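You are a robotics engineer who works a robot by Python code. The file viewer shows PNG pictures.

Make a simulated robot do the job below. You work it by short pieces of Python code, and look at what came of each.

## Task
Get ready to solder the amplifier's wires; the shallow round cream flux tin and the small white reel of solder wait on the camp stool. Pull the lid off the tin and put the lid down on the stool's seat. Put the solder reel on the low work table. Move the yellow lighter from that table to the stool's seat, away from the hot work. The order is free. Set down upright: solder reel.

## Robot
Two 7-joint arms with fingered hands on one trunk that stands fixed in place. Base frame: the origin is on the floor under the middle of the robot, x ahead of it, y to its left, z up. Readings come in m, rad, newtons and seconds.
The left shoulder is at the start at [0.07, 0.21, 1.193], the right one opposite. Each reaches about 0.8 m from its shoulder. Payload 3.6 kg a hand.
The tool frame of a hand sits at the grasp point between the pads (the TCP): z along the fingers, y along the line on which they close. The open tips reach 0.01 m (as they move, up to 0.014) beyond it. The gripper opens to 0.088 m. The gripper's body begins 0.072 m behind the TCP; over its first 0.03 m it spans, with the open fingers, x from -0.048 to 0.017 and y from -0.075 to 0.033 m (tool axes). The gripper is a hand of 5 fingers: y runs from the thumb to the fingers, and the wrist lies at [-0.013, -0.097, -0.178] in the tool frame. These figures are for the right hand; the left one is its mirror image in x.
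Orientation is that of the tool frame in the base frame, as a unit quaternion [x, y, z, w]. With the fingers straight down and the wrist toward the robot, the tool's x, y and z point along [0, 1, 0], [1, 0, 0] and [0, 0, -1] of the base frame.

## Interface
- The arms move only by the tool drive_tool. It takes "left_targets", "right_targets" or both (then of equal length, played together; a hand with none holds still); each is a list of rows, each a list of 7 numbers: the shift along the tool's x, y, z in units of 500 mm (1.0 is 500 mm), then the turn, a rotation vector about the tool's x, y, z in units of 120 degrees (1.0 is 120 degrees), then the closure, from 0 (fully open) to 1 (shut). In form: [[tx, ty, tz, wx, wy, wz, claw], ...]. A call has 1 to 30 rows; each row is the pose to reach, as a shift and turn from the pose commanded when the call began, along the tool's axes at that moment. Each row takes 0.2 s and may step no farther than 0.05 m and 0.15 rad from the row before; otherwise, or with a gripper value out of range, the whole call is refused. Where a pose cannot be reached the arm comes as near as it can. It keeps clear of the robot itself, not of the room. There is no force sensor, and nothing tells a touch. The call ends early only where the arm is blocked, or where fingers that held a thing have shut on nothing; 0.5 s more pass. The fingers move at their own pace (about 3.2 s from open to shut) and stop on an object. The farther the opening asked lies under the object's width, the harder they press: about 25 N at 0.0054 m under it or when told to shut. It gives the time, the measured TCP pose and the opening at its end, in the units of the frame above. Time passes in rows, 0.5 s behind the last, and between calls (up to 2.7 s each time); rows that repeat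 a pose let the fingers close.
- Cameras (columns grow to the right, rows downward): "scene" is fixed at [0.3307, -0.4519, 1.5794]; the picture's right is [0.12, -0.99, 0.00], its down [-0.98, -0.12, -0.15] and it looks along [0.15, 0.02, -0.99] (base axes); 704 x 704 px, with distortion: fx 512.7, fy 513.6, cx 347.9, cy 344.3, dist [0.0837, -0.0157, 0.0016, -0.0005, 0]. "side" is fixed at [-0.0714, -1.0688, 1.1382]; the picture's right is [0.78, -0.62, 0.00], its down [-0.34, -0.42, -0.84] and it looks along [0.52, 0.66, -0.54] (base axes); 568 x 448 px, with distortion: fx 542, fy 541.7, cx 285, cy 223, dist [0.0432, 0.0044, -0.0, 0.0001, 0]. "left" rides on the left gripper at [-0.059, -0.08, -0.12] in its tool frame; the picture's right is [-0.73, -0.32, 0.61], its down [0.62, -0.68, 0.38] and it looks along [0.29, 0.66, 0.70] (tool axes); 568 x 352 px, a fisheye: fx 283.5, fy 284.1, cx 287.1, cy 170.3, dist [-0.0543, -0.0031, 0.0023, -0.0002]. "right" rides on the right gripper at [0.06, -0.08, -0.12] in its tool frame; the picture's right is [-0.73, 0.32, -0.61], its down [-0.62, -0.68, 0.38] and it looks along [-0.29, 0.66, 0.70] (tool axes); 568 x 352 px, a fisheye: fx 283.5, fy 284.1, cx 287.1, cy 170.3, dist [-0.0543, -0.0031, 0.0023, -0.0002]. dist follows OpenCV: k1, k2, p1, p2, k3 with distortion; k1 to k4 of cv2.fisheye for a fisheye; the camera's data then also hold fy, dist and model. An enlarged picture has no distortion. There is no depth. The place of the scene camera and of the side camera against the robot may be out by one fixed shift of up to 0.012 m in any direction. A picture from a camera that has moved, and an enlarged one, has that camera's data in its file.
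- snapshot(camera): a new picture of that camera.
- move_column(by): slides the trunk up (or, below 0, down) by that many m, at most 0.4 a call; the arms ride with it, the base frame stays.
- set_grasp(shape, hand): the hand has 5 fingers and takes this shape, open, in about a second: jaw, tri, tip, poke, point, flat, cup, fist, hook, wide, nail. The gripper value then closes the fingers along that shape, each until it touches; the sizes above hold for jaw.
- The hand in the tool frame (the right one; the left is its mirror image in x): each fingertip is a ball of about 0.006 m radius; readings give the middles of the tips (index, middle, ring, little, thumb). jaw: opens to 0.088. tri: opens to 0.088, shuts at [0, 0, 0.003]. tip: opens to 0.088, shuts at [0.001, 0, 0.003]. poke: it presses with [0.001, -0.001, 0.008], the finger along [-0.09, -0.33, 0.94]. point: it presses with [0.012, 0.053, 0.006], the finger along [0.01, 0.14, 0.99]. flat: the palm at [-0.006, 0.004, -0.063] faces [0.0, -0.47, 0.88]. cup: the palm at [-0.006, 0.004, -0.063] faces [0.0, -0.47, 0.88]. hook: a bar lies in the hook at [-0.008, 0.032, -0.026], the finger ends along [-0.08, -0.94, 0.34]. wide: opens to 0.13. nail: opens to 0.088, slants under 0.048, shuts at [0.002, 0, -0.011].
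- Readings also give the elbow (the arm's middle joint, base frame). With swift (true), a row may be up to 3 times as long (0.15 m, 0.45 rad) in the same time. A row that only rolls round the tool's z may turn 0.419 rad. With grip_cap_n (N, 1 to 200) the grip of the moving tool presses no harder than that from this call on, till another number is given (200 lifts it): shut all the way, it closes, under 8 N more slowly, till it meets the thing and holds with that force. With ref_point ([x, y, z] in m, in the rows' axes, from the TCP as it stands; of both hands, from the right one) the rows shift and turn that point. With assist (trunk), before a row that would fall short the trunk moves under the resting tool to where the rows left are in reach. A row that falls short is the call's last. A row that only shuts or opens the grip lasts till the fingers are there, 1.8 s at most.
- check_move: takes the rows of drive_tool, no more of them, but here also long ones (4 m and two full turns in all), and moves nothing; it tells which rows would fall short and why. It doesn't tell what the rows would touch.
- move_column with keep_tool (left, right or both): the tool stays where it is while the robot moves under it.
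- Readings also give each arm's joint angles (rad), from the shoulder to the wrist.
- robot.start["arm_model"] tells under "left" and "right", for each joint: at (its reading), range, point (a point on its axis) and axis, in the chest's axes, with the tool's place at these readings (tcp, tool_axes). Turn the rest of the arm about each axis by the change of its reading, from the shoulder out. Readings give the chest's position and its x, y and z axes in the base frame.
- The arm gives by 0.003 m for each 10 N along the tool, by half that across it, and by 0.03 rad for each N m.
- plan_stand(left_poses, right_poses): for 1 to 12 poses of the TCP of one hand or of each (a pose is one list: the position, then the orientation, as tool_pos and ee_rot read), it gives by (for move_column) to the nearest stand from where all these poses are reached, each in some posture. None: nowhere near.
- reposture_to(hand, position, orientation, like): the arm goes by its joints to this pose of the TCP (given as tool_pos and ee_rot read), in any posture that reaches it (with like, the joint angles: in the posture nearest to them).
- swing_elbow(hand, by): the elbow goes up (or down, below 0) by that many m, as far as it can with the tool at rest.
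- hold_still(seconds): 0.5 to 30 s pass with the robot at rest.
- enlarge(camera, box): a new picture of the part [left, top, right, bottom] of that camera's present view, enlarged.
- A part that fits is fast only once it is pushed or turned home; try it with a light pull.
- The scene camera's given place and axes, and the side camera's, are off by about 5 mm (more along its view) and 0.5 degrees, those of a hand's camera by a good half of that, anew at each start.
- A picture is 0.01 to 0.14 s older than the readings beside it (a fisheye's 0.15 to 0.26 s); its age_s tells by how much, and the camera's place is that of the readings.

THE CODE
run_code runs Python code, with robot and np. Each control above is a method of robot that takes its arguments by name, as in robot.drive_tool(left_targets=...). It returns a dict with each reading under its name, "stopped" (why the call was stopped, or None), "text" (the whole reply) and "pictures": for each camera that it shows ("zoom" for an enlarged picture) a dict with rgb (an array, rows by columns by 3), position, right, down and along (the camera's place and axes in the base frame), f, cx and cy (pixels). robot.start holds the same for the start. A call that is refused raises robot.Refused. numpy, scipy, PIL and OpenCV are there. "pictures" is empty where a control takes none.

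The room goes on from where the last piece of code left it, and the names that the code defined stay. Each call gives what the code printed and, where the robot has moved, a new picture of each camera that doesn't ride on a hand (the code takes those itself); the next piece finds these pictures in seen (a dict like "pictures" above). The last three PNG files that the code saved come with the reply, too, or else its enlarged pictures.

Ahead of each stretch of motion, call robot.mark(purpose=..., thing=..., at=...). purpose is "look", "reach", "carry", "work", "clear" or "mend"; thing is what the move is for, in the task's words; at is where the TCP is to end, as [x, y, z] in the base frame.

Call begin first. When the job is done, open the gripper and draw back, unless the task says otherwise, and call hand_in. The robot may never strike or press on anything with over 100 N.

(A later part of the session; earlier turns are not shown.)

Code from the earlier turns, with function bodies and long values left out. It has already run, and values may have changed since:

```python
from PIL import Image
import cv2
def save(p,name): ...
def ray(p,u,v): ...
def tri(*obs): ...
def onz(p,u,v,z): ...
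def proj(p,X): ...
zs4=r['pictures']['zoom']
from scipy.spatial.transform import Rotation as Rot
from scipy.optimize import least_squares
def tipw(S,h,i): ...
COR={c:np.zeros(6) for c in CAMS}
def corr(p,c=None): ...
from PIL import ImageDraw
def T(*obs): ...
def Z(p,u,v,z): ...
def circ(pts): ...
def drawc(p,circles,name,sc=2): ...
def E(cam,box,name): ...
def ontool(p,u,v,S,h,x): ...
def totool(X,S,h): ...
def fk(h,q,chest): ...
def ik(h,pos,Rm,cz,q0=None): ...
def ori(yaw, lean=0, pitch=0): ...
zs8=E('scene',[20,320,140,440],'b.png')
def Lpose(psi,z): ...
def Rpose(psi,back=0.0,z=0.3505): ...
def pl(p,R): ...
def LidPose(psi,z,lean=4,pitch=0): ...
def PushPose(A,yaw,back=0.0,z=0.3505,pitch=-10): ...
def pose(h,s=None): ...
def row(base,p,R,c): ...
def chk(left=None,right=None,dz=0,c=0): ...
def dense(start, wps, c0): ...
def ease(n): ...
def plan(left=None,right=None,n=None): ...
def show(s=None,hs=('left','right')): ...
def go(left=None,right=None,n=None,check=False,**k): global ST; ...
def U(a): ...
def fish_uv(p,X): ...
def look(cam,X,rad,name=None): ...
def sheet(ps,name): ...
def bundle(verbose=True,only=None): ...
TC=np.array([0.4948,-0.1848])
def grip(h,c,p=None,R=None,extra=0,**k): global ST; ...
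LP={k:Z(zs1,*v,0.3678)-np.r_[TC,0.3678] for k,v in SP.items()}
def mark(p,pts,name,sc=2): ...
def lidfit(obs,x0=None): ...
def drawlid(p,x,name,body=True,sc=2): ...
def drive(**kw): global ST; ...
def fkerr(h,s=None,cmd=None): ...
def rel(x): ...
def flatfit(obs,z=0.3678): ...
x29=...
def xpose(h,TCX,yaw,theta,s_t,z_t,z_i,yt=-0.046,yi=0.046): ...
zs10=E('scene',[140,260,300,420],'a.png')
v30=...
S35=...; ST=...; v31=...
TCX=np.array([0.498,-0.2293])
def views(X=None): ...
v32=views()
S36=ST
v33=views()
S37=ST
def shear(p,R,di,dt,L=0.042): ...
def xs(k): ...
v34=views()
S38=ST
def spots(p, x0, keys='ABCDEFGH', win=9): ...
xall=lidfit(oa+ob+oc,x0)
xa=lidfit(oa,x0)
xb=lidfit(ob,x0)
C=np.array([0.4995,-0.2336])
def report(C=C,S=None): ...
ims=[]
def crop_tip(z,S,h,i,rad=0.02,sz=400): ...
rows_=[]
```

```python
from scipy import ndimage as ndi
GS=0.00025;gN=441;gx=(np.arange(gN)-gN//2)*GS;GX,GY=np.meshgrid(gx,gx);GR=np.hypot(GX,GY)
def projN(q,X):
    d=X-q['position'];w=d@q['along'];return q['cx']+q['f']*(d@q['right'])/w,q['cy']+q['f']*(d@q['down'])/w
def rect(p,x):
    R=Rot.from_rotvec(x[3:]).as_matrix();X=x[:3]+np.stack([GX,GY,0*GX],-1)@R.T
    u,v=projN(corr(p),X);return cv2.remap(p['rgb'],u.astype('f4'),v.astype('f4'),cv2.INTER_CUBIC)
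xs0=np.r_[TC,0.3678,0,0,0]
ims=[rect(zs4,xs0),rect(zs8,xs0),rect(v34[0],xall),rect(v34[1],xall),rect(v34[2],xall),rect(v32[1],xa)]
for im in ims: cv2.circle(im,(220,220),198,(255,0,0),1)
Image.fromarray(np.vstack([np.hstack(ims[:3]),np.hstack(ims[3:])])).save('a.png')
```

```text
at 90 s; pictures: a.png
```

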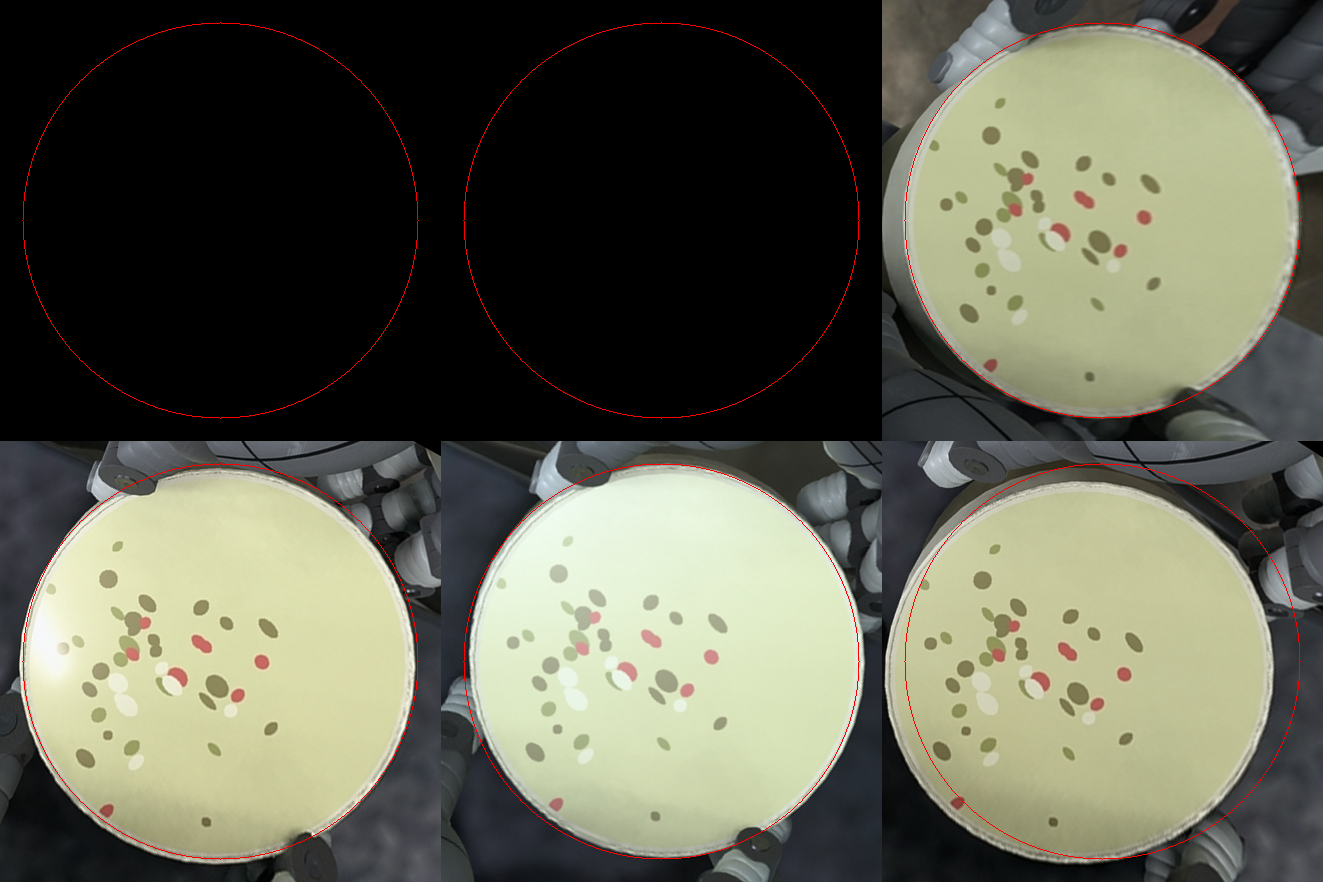

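```python
print([v[2]['cam'] for v in (v30,v32,v33,v34)], zs10['cam'])
def edgefit(im):
    g=im[...,1].astype('f4');pts=[]
    for a in np.radians(np.arange(0,360,3)):
        rr=np.arange(170,219,0.25);u=220+rr*np.cos(a);v=220+rr*np.sin(a)
        pr=ndi.gaussian_filter1d(ndi.map_coordinates(g,[v,u],order=1),3);dg=np.diff(pr);k=dg.argmin()
        if pr[min(k+24,len(pr)-1)]<110 and pr[max(k-16,0)]>150: pts.append((u[k],v[k],a))
    pts=np.array(pts)
    s=least_squares(lambda x:np.hypot(pts[:,0]-x[0],pts[:,1]-x[1])-x[2],[220,220,198],loss='cauchy',f_scale=0.7)
    return (s.x[:2]-220)*GS,s.x[2]*GS,len(pts)
xt=np.r_[TCX,0.3678,0,0,-0.26]
for _ in range(3):
    o_,r_,n_=edgefit(rect(zs10,xt));print(o_,r_,n_);xt[:3]+=Rot.from_rotvec(xt[3:]).apply([*o_,0])
TIM=rect(zs10,xt);print(xt)
def feat(im,s):
    g=np.log(im[...,1].astype('f4')+5);m=np.log(cv2.medianBlur(np.ascontiguousarray(im[...,1]),61).astype('f4')+5)
    f=np.clip(g-m,-0.25,0.05)*(GR<0.0455)
    return cv2.GaussianBlur(f,(0,0),s)
MASK=(GR<0.045).astype('u1')
def lidpts(p,x0):
    # image points of a ring of lid points, from a homography fit to the template
    x=np.array(x0,float);im=rect(p,x);best=None
    f1=feat(im,2)
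    for ang in np.arange(-12,12.1,2):
        M=cv2.getRotationMatrix2D((220,220),ang,1);t=cv2.warpAffine(feat(TIM,2),M,(gN,gN))[110:340,70:300]
        c=cv2.matchTemplate(f1,t,cv2.TM_CCOEFF_NORMED);_,mx,_,loc=cv2.minMaxLoc(c)
        if best is None or mx>best[0]: M=M.copy();M[:,2]+=[loc[0]-70,loc[1]-110];best=(mx,M)
    H=np.vstack([best[1],[0,0,1]]).astype('f4')
    L=np.array([LP[k] for k in 'ABCDEFGHI']+[[0.012,0.016,0],[0.012,-0.009,0]]);Lp=np.c_[L[:,:2]/GS+220,np.ones(len(L))]
    q=corr(p)
    for it in range(4):
        if it>0:
            im=rect(p,x);H=np.eye(3,dtype='f4')
            cc,H=cv2.findTransformECC(feat(TIM,[0,4,2,1.2][it]),feat(im,[0,4,2,1.2][it]),H,cv2.MOTION_HOMOGRAPHY,(3,60,1e-6),MASK,1)
        W=Lp@H.T;W=np.c_[(W[:,:2]/W[:,2:]-220)*GS,np.zeros(len(L))]
        uv=np.array(projN(q,x[:3]+Rot.from_rotvec(x[3:]).apply(W))).T
        sc=np.linalg.norm(x[:3]-q['position'])/q['f']*1000;xp=np.array(x0,float);wp=(20 if p['cam']=='scene' else 0.1)
        s=least_squares(lambda y:np.r_[((np.array(projN(q,y[:3]+Rot.from_rotvec(y[3:]).apply(L))).T-uv)*sc).ravel(),wp*(y[2]-xp[2])*20,wp*(y[3:5]-xp[3:5])],x,x_scale=0.01);x=s.x
    return x,L,uv,cc,np.abs(s.fun[:-3]).max()
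def replay(vv,S,x0):
    out=[]
    for p in vv:
        if p['cam']=='side': continue
        x,L,uv,cc,res=lidpts(p,x0);out.append(x)
        print(p['cam'],x[:3].round(4),np.degrees(x[3:]).round(1),'cc',round(cc,3),'res',round(res,2))
        h=p['cam']
        if h in('left','right'):
            Rl=Rot.from_rotvec(x[3:])
            for i,nm in((0,'index'),(1,'middle'),(4,'thumb')):
                l=Rl.inv().apply(tipw(S,h,i)-x[:3]);print('     ',nm,'rad',np.hypot(*l[:2]).round(4),'az',(np.degrees(np.arctan2(l[1],l[0])+x[5])).round(0),'z',l[2].round(4))
    return out
for vv,S_,x0 in((v32,S36,xt),(v33,S37,xa),(v34,S38,xall)):
    print(S_['clock']);replay(vv,S_,x0)
Image.fromarray(TIM).save('a.png')
```

```text
['side', 'scene', 'scene', 'scene'] scene
[-0.01531563  0.03172907] 0.043448141649772946 6
[0.00533609 0.00291014] 0.04931570957505819 51
[0.00055873 0.00017348] 0.04972351750249643 56
[ 0.49784548 -0.19323546  0.3678      0.          0.         -0.26      ]
86.6
left [ 0.5562 -0.1745  0.3495] [  5.9  -8.8 -28.2] cc 0.159 res 1.23
      index rad 0.0166 az -117.0 z 0.0173
      middle rad 0.0104 az -154.0 z 0.0075
      thumb rad 0.1154 az -166.0 z 0.0199
right [ 0.5127 -0.2038  0.3894] [  1.6  -9.5 -11.5] cc 0.203 res 5.55
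      index rad 0.0534 az -57.0 z -0.0458
      middle rad 0.0628 az -60.0 z -0.0562
      thumb rad 0.094 az -134.0 z -0.0167
scene [ 0.539  -0.1752  0.3752] [ 12.6  -1.6 -29.6] cc 0.18 res 11.09
88.4
left [ 0.498  -0.2321  0.3727] [  1.7  -1.6 -10.5] cc 0.52 res 1.26
      index rad 0.052 az 44.0 z -0.0117
      middle rad 0.0542 az 56.0 z -0.0209
      thumb rad 0.0474 az 145.0 z -0.0223
right [ 0.4997 -0.2338  0.372 ] [  2.6  -2.5 -11.1] cc 0.495 res 0.79
      index rad 0.0513 az -20.0 z -0.0187
      middle rad 0.0497 az -35.0 z -0.0286
      thumb rad 0.049 az -135.0 z -0.007
scene [ 0.5017 -0.233   0.3706] [  4.5  -2.5 -10.6] cc 0.492 res 1.87
90.0
left [ 0.497  -0.2333  0.3773] [  1.8  -2.5 -10.7] cc 0.498 res 1.2
      index rad 0.0527 az 43.0 z -0.0137
      middle rad 0.055 az 55.0 z -0.0236
      thumb rad 0.0476 az 145.0 z -0.0271
right [ 0.4989 -0.235   0.3772] [  3.3  -4.2 -11.5] cc 0.468 res 0.74
      index rad 0.052 az -24.0 z -0.0313
      middle rad 0.047 az -43.0 z -0.0372
      thumb rad 0.0507 az -135.0 z -0.007
scene [ 0.5009 -0.2356  0.3762] [  4.3  -3.5 -10.6] cc 0.486 res 1.79
at 90 s; pictures: a.png
```

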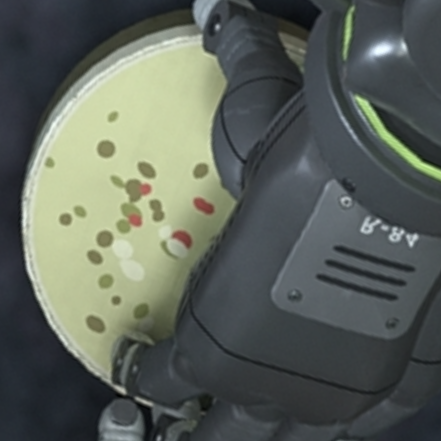

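```python
xt=np.r_[TCX,0.3678,0,0,-0.26]
for _ in range(3):
    o_,r_,n_=edgefit(rect(v32[2],xt));print(o_,r_,n_);xt[:3]+=Rot.from_rotvec(xt[3:]).apply([*o_,0])
TIM=rect(v32[2],xt);print(xt)
for vv,S_,x0 in((v32,S36,xt),(v33,S37,xa),(v34,S38,xall)):
    print(S_['clock']);replay(vv,S_,x0)
im=TIM.copy();cv2.circle(im,(220,220),198,(255,0,0),1);Image.fromarray(im).resize((882,882)).save('a.png')
```

```text
[0.00053031 0.00017576] 0.04921901908849083 111
[ 2.45100887e-05 -9.00992063e-06] 0.04920550545765697 109
[-8.84361189e-07  3.57868432e-06] 0.049211070554516546 109
[ 0.4985791 -0.2292778  0.3678     0.         0.        -0.26     ]
86.6
left [ 0.4978 -0.229   0.3671] [ -0.1  -0.3 -14.9] cc 0.996 res 0.01
      index rad 0.0617 az 39.0 z -0.0029
      middle rad 0.069 az 46.0 z -0.0122
      thumb rad 0.0608 az 155.0 z -0.0187
right [ 0.4964 -0.2267  0.3676] [ -0.   -0.1 -15. ] cc 0.996 res 0.0
      index rad 0.0566 az -23.0 z -0.0192
      middle rad 0.0643 az -29.0 z -0.0292
      thumb rad 0.0635 az -135.0 z -0.0061
scene [ 0.4986 -0.2293  0.3678] [ -0.   -0.  -14.9] cc 1.0 res 0.0
88.4
left [ 0.5003 -0.232   0.3694] [  1.6  -1.3 -21. ] cc 0.994 res 0.01
      index rad 0.0504 az 45.0 z -0.0082
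      middle rad 0.053 az 58.0 z -0.0174
      thumb rad 0.0491 az 147.0 z -0.019
right [ 0.5002 -0.2304  0.3693] [  1.7  -1.1 -21. ] cc 0.994 res 0.01
      index rad 0.0523 az -23.0 z -0.0151
      middle rad 0.0515 az -38.0 z -0.0254
      thumb rad 0.0514 az -132.0 z -0.0056
scene [ 0.5016 -0.2315  0.3692] [  1.5  -1.2 -21. ] cc 0.991 res 0.06
90.0
left [ 0.4995 -0.2334  0.3744] [  1.6  -2.5 -21.3] cc 0.993 res 0.01
      index rad 0.0511 az 46.0 z -0.0105
      middle rad 0.0539 az 57.0 z -0.0203
      thumb rad 0.0499 az 146.0 z -0.0238
right [ 0.499  -0.2324  0.3751] [  1.5  -2.1 -21.1] cc 0.986 res 0.01
      index rad 0.0536 az -25.0 z -0.028
      middle rad 0.0489 az -43.0 z -0.0347
      thumb rad 0.0522 az -133.0 z -0.0073
scene [ 0.5009 -0.2341  0.3748] [  1.2  -2.3 -21. ] cc 0.991 res 0.04
at 90 s; pictures: a.png
```

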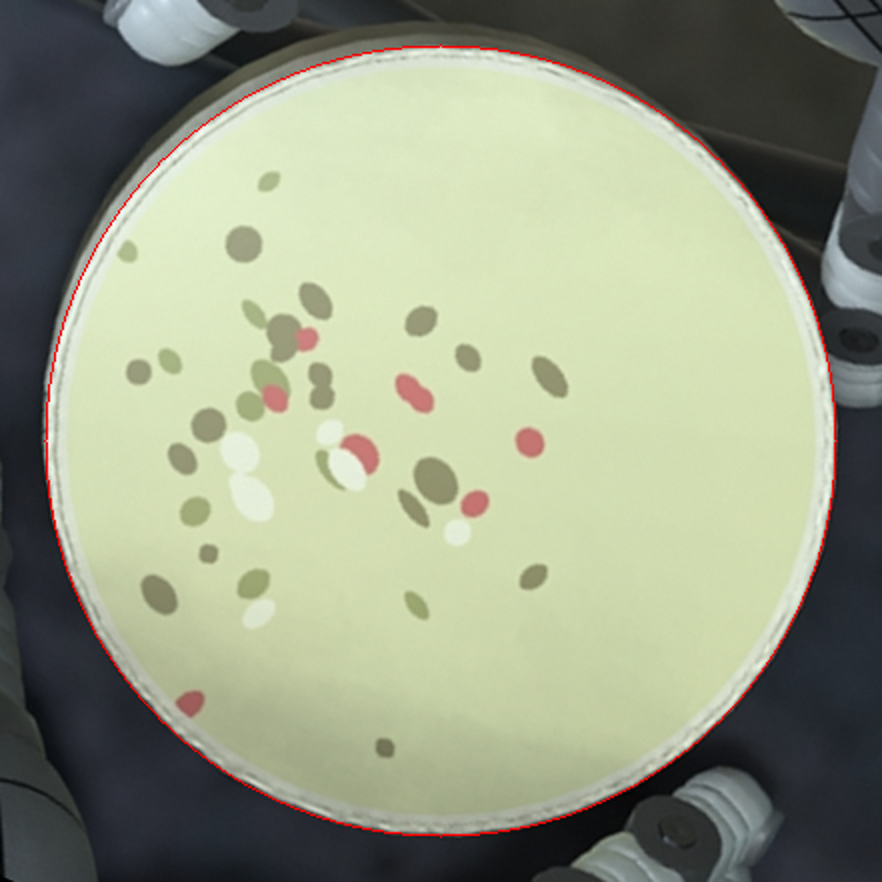

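```python
xt[5]=np.radians(-8.8);TIM=rect(v32[2],xt)
def two(a,b,name,sc=1.7):
    im=np.hstack([a['rgb'],b['rgb']]);Image.fromarray(im).resize((int(im.shape[1]*sc),int(im.shape[0]*sc)),Image.LANCZOS).save(name)
two(v33[0],v34[0],'a.png');two(v33[1],v34[1],'b.png');two(v33[2],v34[2],'c.png',1.35)
```

```text
at 90 s; pictures: a.png, b.png, c.png
```

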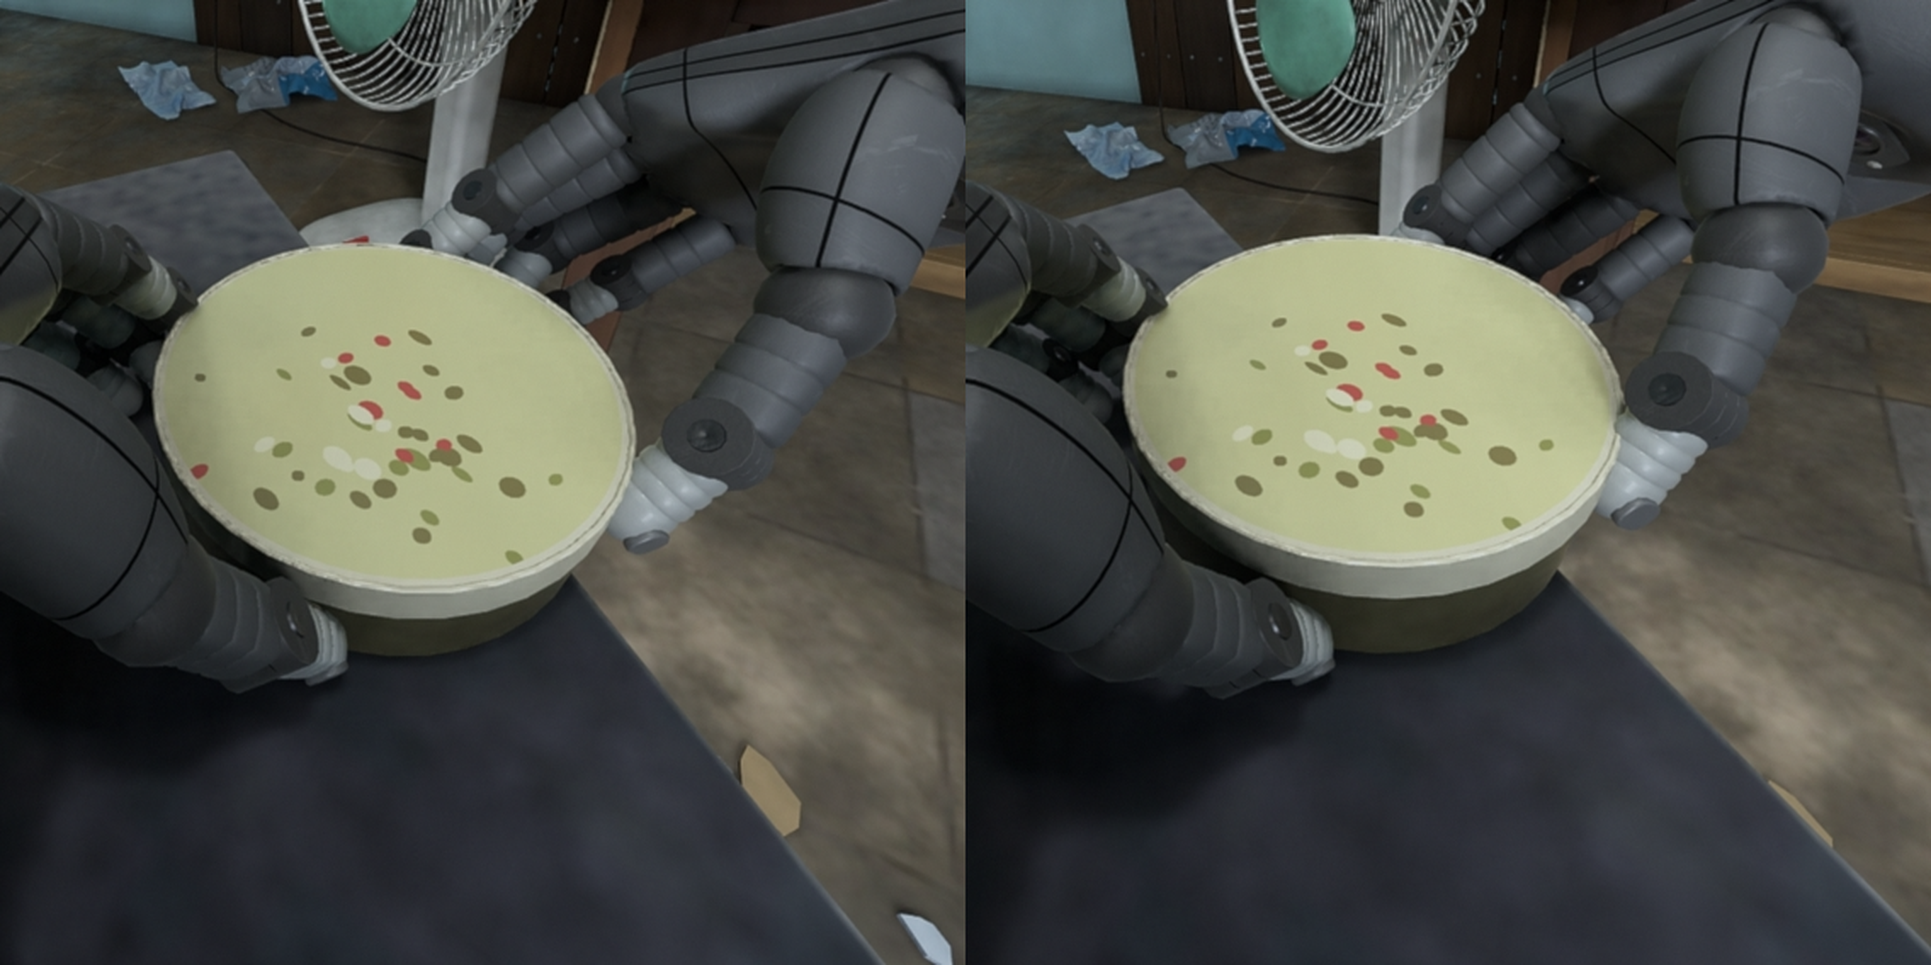

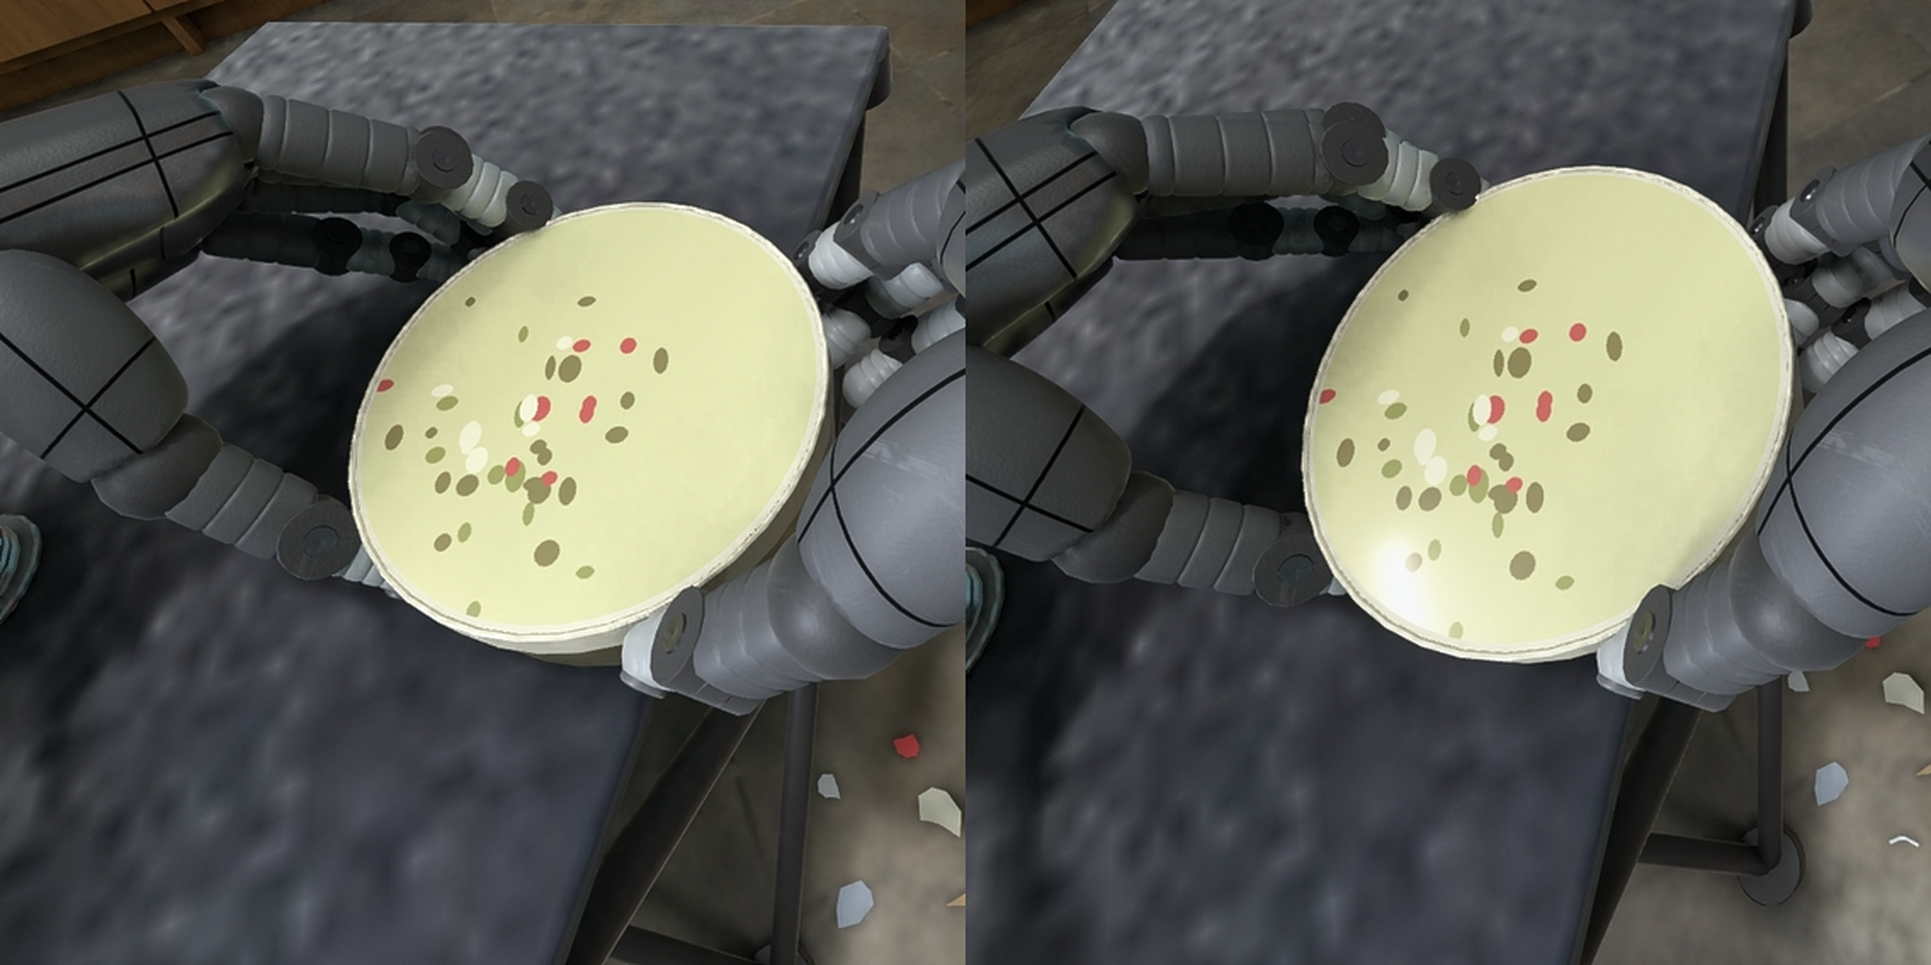

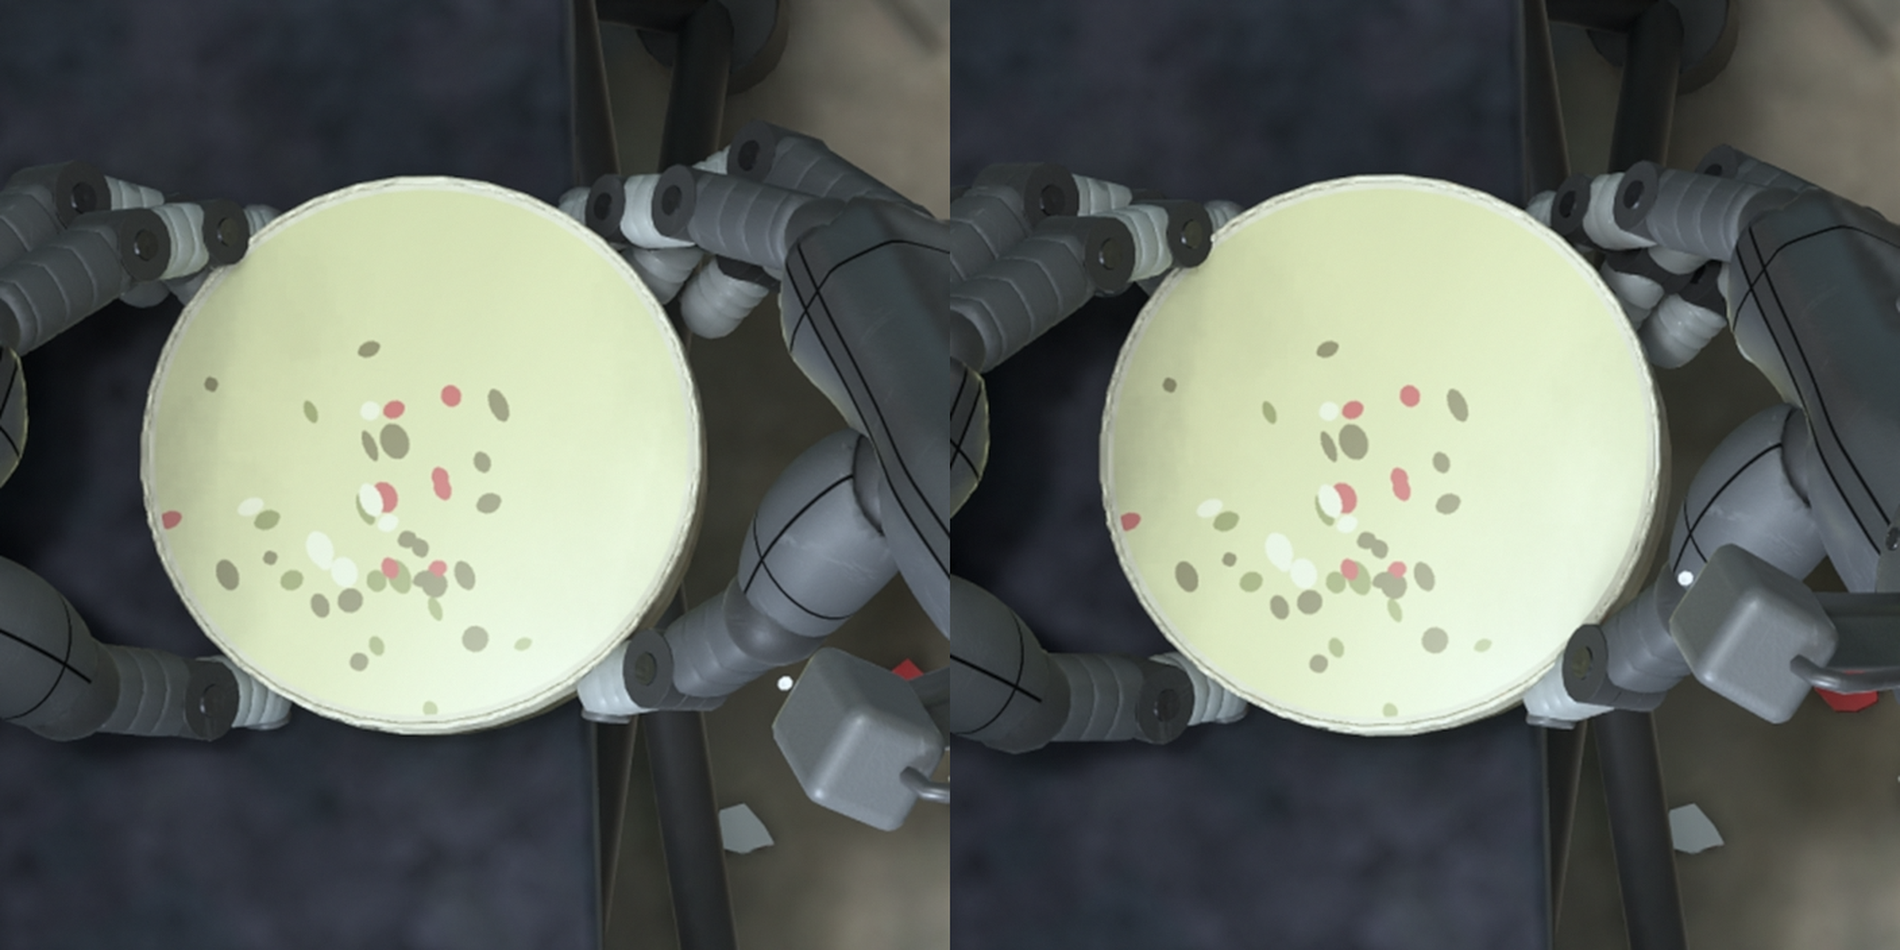

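```python
def unwrap(p,x,r=0.0483,a0=110,a1=250):
    A,Zz=np.meshgrid(np.radians(np.linspace(a0,a1,1000)),np.arange(0.004,-0.036,-0.0001))
    R=Rot.from_rotvec(x[3:]).as_matrix()@Rot.from_euler('z',-x[5]).as_matrix();X=x[:3]+np.stack([r*np.cos(A),r*np.sin(A),Zz],-1)@R.T
    u,v=projN(corr(p),X);im=cv2.remap(p['rgb'],u.astype('f4'),v.astype('f4'),cv2.INTER_CUBIC)
    im=(255*(im/255.)**0.55).astype('u1')
    for zz in (0,-0.009,-0.026): im[int(round((0.004-zz)/0.0001)),::6]=[255,0,0]
    return im
ims=[]
for vv,x0 in((v32,xt),(v33,xa),(v34,xall)):
    x=lidpts(vv[0],x0)[0];print(x.round(4));ims.append(unwrap(vv[0],x))
Image.fromarray(np.vstack(ims)).save('a.png')
```

```text
[ 0.4978 -0.229   0.3671 -0.0025 -0.0044 -0.1544]
[ 0.5003 -0.232   0.3694  0.0272 -0.0232 -0.2608]
[ 0.4995 -0.2334  0.3744  0.0252 -0.0444 -0.2655]
at 90 s; pictures: a.png
```

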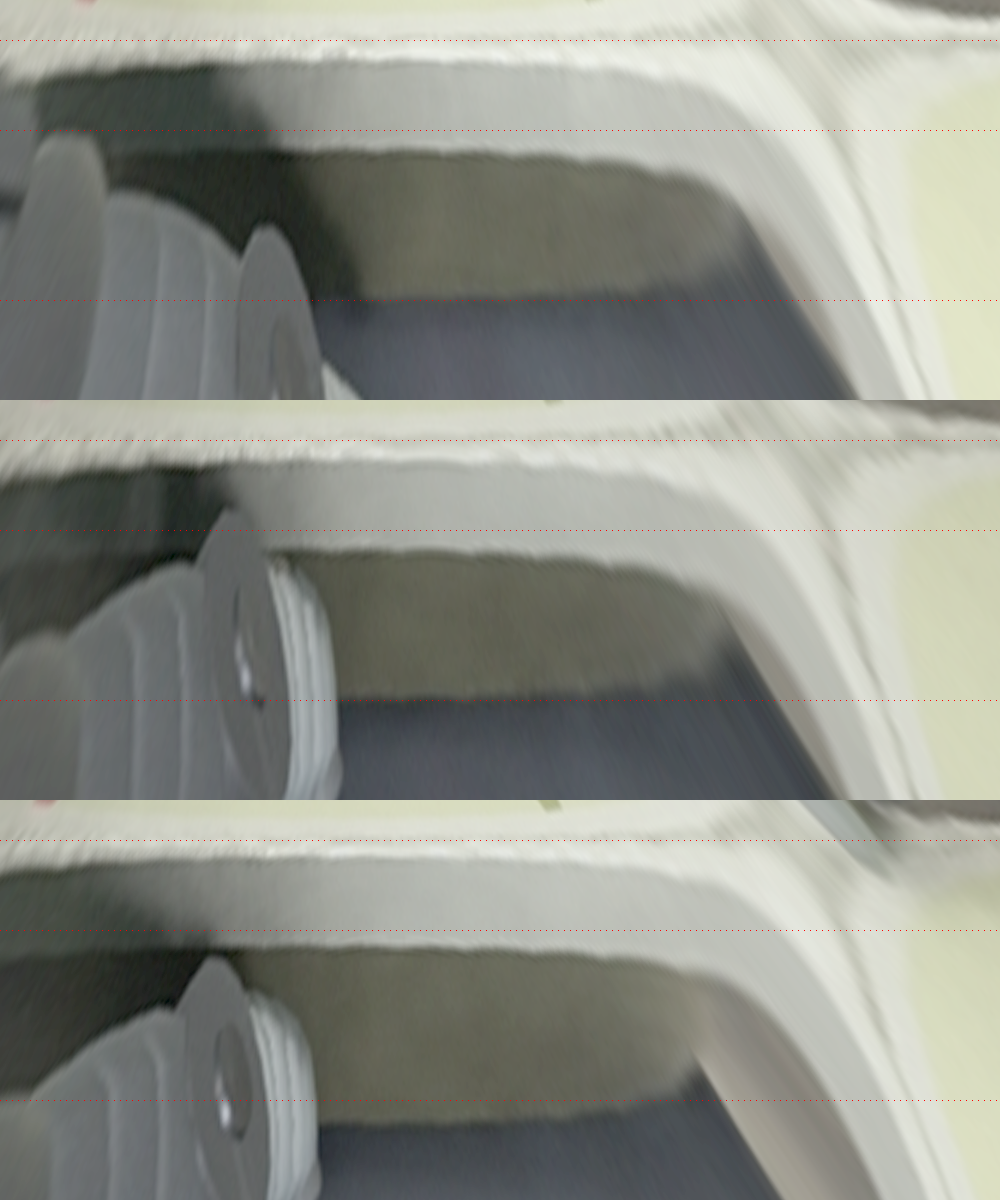

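```python
xL=lidpts(v34[0],xall)[0];xR_=lidpts(v34[1],xall)[0];xS=lidpts(v34[2],xall)[0]
za=look('left',np.array([0.455,-0.24,0.358]),0.04);zb=look('scene',np.array([0.485,-0.27,0.36]),0.055);zc=look('side',np.array([0.48,-0.26,0.35]),0.06)
def gam(z,name,g=0.55,sc=2):
    im=(255*(z['rgb']/255.)**g).astype('u1');Image.fromarray(im).resize((int(im.shape[1]*sc),int(im.shape[0]*sc)),Image.LANCZOS).save(name)
gam(za,'a.png');gam(zb,'b.png',0.7,1.7);gam(zc,'c.png')
```

```text
at 90 s; pictures: a.png, b.png, c.png
```

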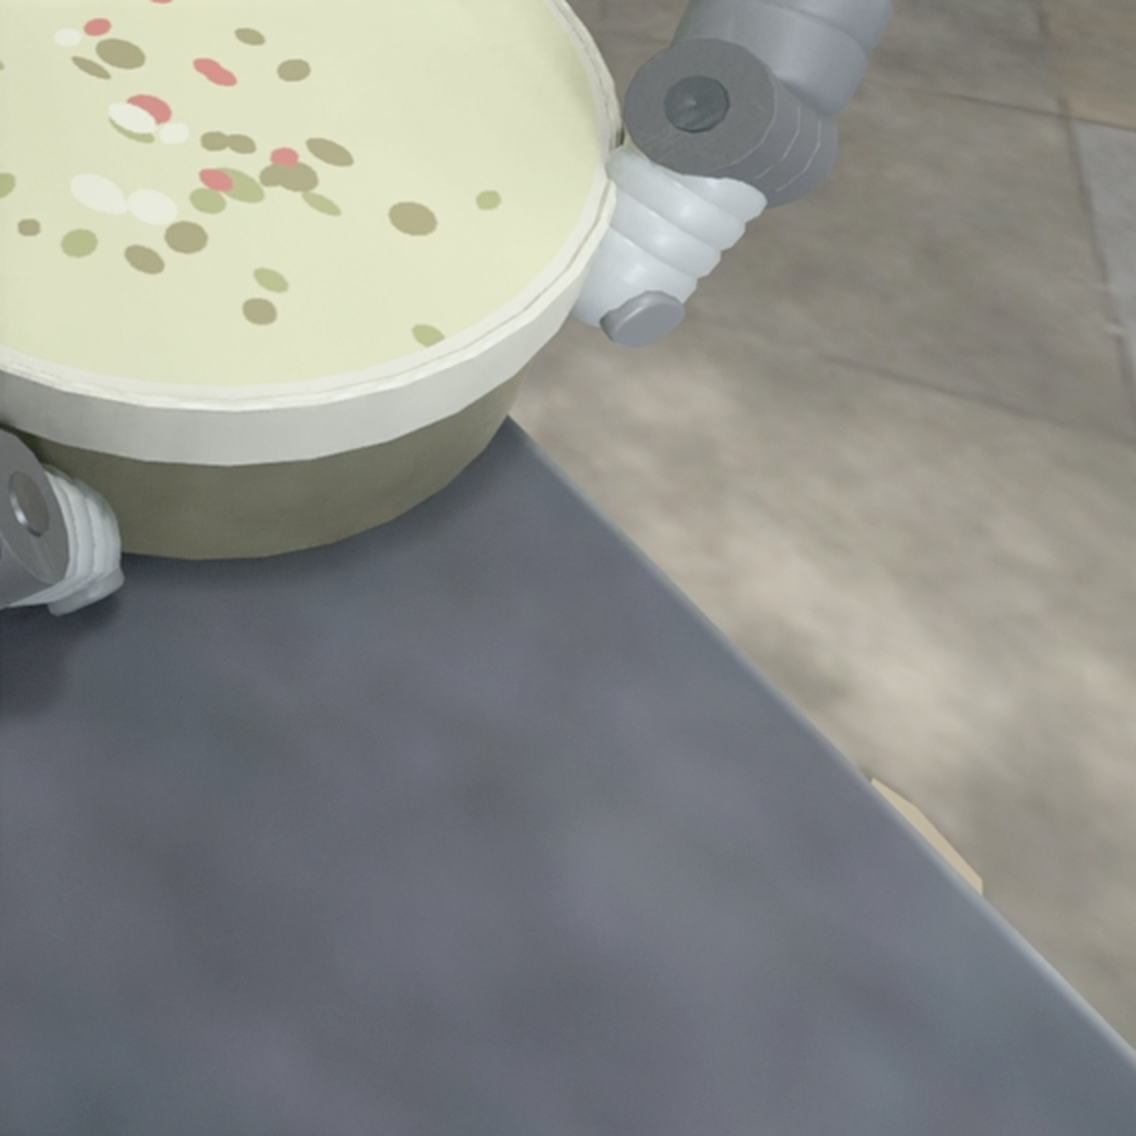

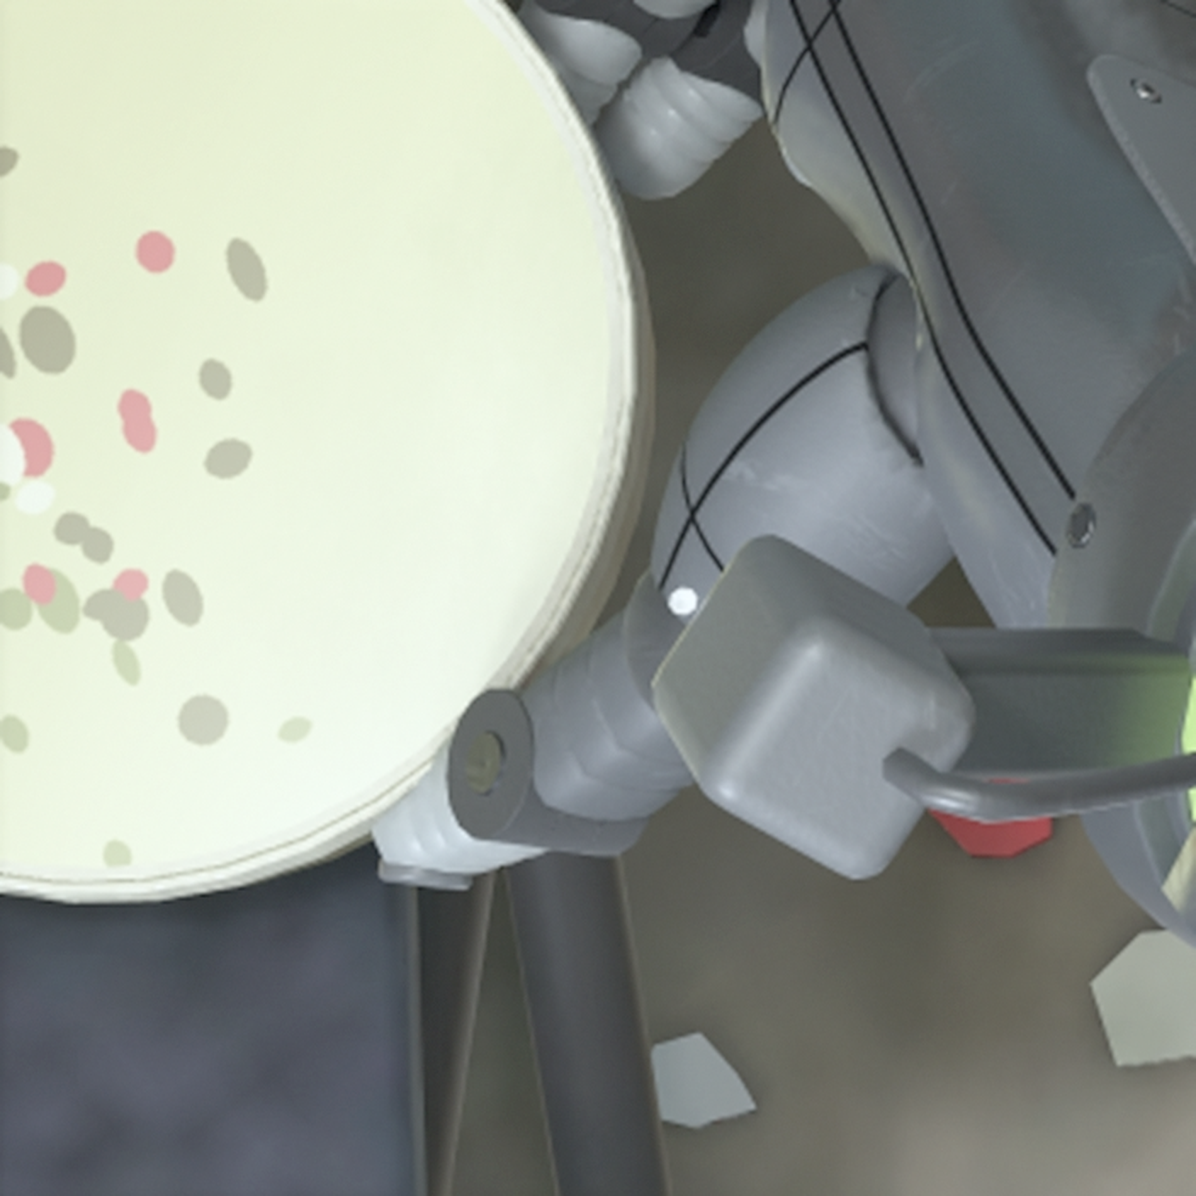

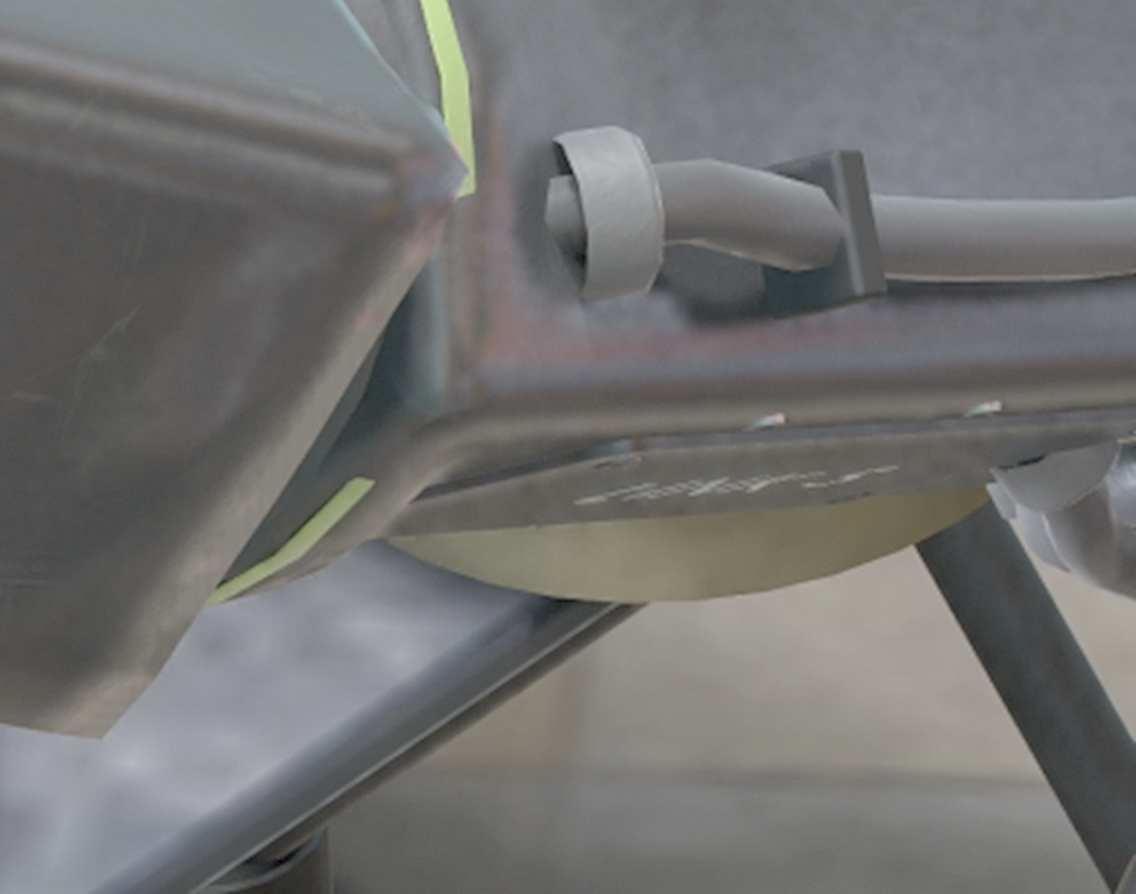

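```python
def ringres(p,pts,c,rv,r,shift=np.zeros(3)):
    t=np.radians(np.arange(0,360,0.25));X=c+shift+Rot.from_rotvec([*rv,0]).apply(np.c_[r*np.cos(t),r*np.sin(t),0*t])
    q=corr(p);uv=np.array(projN(q,X)).T.astype('f4');sc=np.linalg.norm(c-q['position'])/q['f']*1000
    return np.array([cv2.pointPolygonTest(uv.reshape(-1,1,2),(float(a),float(b)),True) for a,b in pts])*sc
pl_=(np.array([(125,551),(160,556),(205,559),(250,558),(300,550),(350,537),(400,515),(440,488),(480,450),(507,416)])+.5)/2-.5
pd_=(np.array([(392,541),(440,566),(500,587),(560,597),(620,602),(700,600),(780,590),(850,572),(916,546),(960,522),(986,500)])+.5)/2-.5
ps_=(np.array([(655,400),(648,480),(630,545),(600,615),(570,655)])+.5)/1.7-.5
xm=(xL+xR_+xS)/3;print(xm)
for r_ in (0.0478,0.0483):
    f=lambda y:np.r_[ringres(za,pl_,y[:3],y[3:5],r_,xL[:3]-xm[:3]),ringres(zc,pd_,y[:3],y[3:5],r_,np.array([y[5]*.78,-y[5]*.62,y[6]])),ringres(zb,ps_,y[:3],y[3:5],r_,xS[:3]-xm[:3]),y[5:]*150]
    s=least_squares(f,[0.5,-0.233,0.345,0.01,0.01,1e-3,1e-3],x_scale=0.01,diff_step=None,jac=lambda y:np.array([(f(y+e)-f(y-e))/(2*e.sum()) for e in np.diag([2e-4]*3+[4e-3]*2+[2e-4]*2)]).T)
    print(r_,s.x[:3].round(4),np.degrees(s.x[3:5]).round(1),s.x[5:].round(4),np.abs(s.fun).max().round(2))
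    print('  in lid frame',Rot.from_rotvec([xm[3],xm[4],0]).inv().apply(s.x[:3]-xm[:3]).round(4))
print('lid normal',Rot.from_rotvec(xm[3:]).apply([0,0,1]))
save(v30[2],'a.png')
```

```text
[ 0.499809   -0.23329652  0.3747935   0.02331392 -0.04095659 -0.26245528]
0.0478 [ 0.5022 -0.2326  0.345 ] [ 2.9 -4.7] [0.0013 0.0008] 0.45
  in lid frame [ 0.0011 -0.     -0.0298]
0.0483 [ 0.5024 -0.2322  0.346 ] [ 3.6 -5. ] [0.0013 0.0006] 0.41
  in lid frame [ 0.0014  0.0004 -0.0289]
lid normal [-0.04351429 -0.01769575  0.99889607]
at 90 s; pictures: a.png
```

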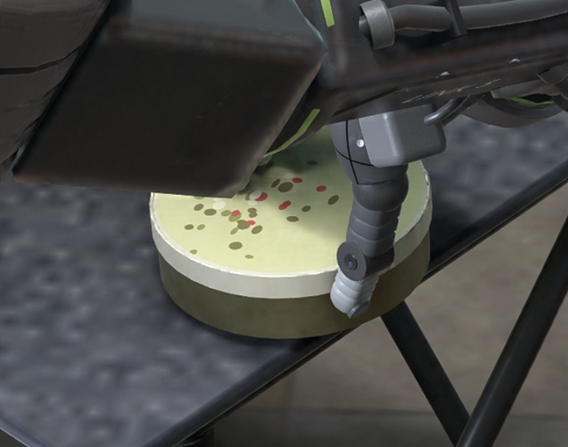

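```python
def edgepts(p,c,rv,r,azs,span=0.004,sign=0,ch=None):
    q=corr(p);R=Rot.from_rotvec([*rv,0]);im=p['rgb'].astype('f4');g=(im[...,1]-im[...,2])/(im[...,1]+im[...,2]+10) if ch is None else ch(im);out=[]
    for a in azs:
        X=c+R.apply(U(a)*r);d=np.arange(-span,span,0.00005);u,v=projN(q,X+np.outer(d,[0,0,-1.]))
        pr=ndi.gaussian_filter1d(ndi.map_coordinates(cv2.GaussianBlur(g,(0,0),0.8),[v,u],order=1),4,order=1);k=(-pr if sign<=0 else pr).argmax();out.append((u[k],v[k],d[k]))
    return np.array(out)
x32=lidpts(v32[0],xt)[0];x33=lidpts(v33[0],xa)[0]
az=np.arange(165,216,5)
for nm,p,x in(('closed flat',v32[0],x32),('gripped',v33[0],x33),('now',v34[0],xL),('now zoom',za,xL)):
    n=Rot.from_rotvec(x[3:]).apply([0,0,1]);e=edgepts(p,x[:3]-0.026*n,[-n[1],n[0]],0.0478,az,0.006);print(nm,(e[:,2]*1e3).round(1))
x30=lidpts(v30[2],xt);print(x30[0].round(4),x30[3:])
x30=x30[0]
az=np.arange(205,280,7);lum=lambda im:im[...,2]/255
print('side closed',(edgepts(v30[2],np.r_[xt[:2],0.3418],[0,0],0.0478,az,0.006,1,lum)[:,2]*1e3).round(1))
print('side now vs flat at present xy',(edgepts(zc,np.r_[xS[:2]+[0.001,0.0005],0.3418],[0,0],0.0478,az,0.006,1,lum)[:,2]*1e3).round(1))
print('side now vs flat at present xy',(edgepts(zc,np.r_[xS[:2]+[0.001,0.0005],0.3418],[0,0],0.0478,az,0.006)[:,2]*1e3).round(1))
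for p in v30[:2]:
    try: print(p['cam'],lidpts(p,xt)[0].round(4))
    except Exception as e: print('x')
```

```text
closed flat [1.1 0.7 1.1 1.1 1.1 1.1 0.3 1.7 2.9 1.6 1.9]
gripped [1.1 1.3 1.  1.5 1.3 1.3 1.2 0.3 1.3 1.8 0. ]
now [3.5 3.5 3.3 3.3 2.8 3.1 2.4 2.2 1.7 0.7 5.2]
now zoom [ 3.2  3.1  3.2  3.2  2.7  3.1  2.6  1.8  2.4 -0.1  5. ]
Traceback (most recent call last):
  File "code81", line 11, in <module>
    x30=lidpts(v30[2],xt);print(x30[0].round(4),x30[3:])
  File "code75", line 34, in lidpts
    cc,H=cv2.findTransformECC(feat(TIM,[0,4,2,1.2][it]),feat(im,[0,4,2,1.2][it]),H,cv2.MOTION_HOMOGRAPHY,(3,60,1e-6),MASK,1)
         ~~~~~~~~~~~~~~~~~~~~^^^^^^^^^^^^^^^^^^^^^^^^^^^^^^^^^^^^^^^^^^^^^^^^^^^^^^^^^^^^^^^^^^^^^^^^^^^^^^^^^^^^^^^^^^^^^^^
cv2.error: OpenCV(4.12.0) /io/opencv/modules/video/src/ecc.cpp:589: error: (-7:Iterations do not converge) The algorithm stopped before its convergence. The correlation is going to be minimized. Images may be uncorrelated or non-overlapped in function 'findTransformECC'
at 90 s; pictures: none, as the robot has not moved
```

```python
red=lambda im:(im[...,0]+im[...,1]-1.6*im[...,2])/255
az=np.arange(165,216,5)
for nm,p,x in(('closed flat',v32[0],x32),('gripped',v33[0],x33),('now',v34[0],xL),('now zoom',za,xL)):
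    n=Rot.from_rotvec(x[3:]).apply([0,0,1]);e=edgepts(p,x[:3]-0.026*n,[-n[1],n[0]],0.0478,az,0.006,0,red);print(nm,(e[:,2]*1e3).round(1))
ims=[unwrap(v30[2],xt,0.0478,170,300),unwrap(zc,np.r_[xS[:2]+[0.0011,0.0005],0.3678,0,0,0],0.0478,170,300),unwrap(zc,xS,0.0478,170,300)]
Image.fromarray(np.vstack(ims)).save('a.png')
ims=[unwrap(v32[2],xt,0.0478,170,300),unwrap(zb,xS,0.0478,170,300),unwrap(v33[2],lidpts(v33[2],xa)[0],0.0478,170,300)]
Image.fromarray(np.vstack(ims)).save('b.png')
```

```text
closed flat [ 1.   0.7  0.6  1.1  1.   1.   0.4  1.8  0.1  1.3 -5.6]
gripped [ 1.   0.6  1.   0.8  0.6  0.6  0.5  0.3 -0.2  0.8 -4.4]
now [ 3.   3.   2.9  2.8  2.6  2.7  2.   1.7  1.2 -1.   4.4]
now zoom [ 2.9  3.   2.9  2.9  2.6  2.7  2.2  1.7  1.3 -0.9  4.3]
at 90 s; pictures: a.png, b.png
```

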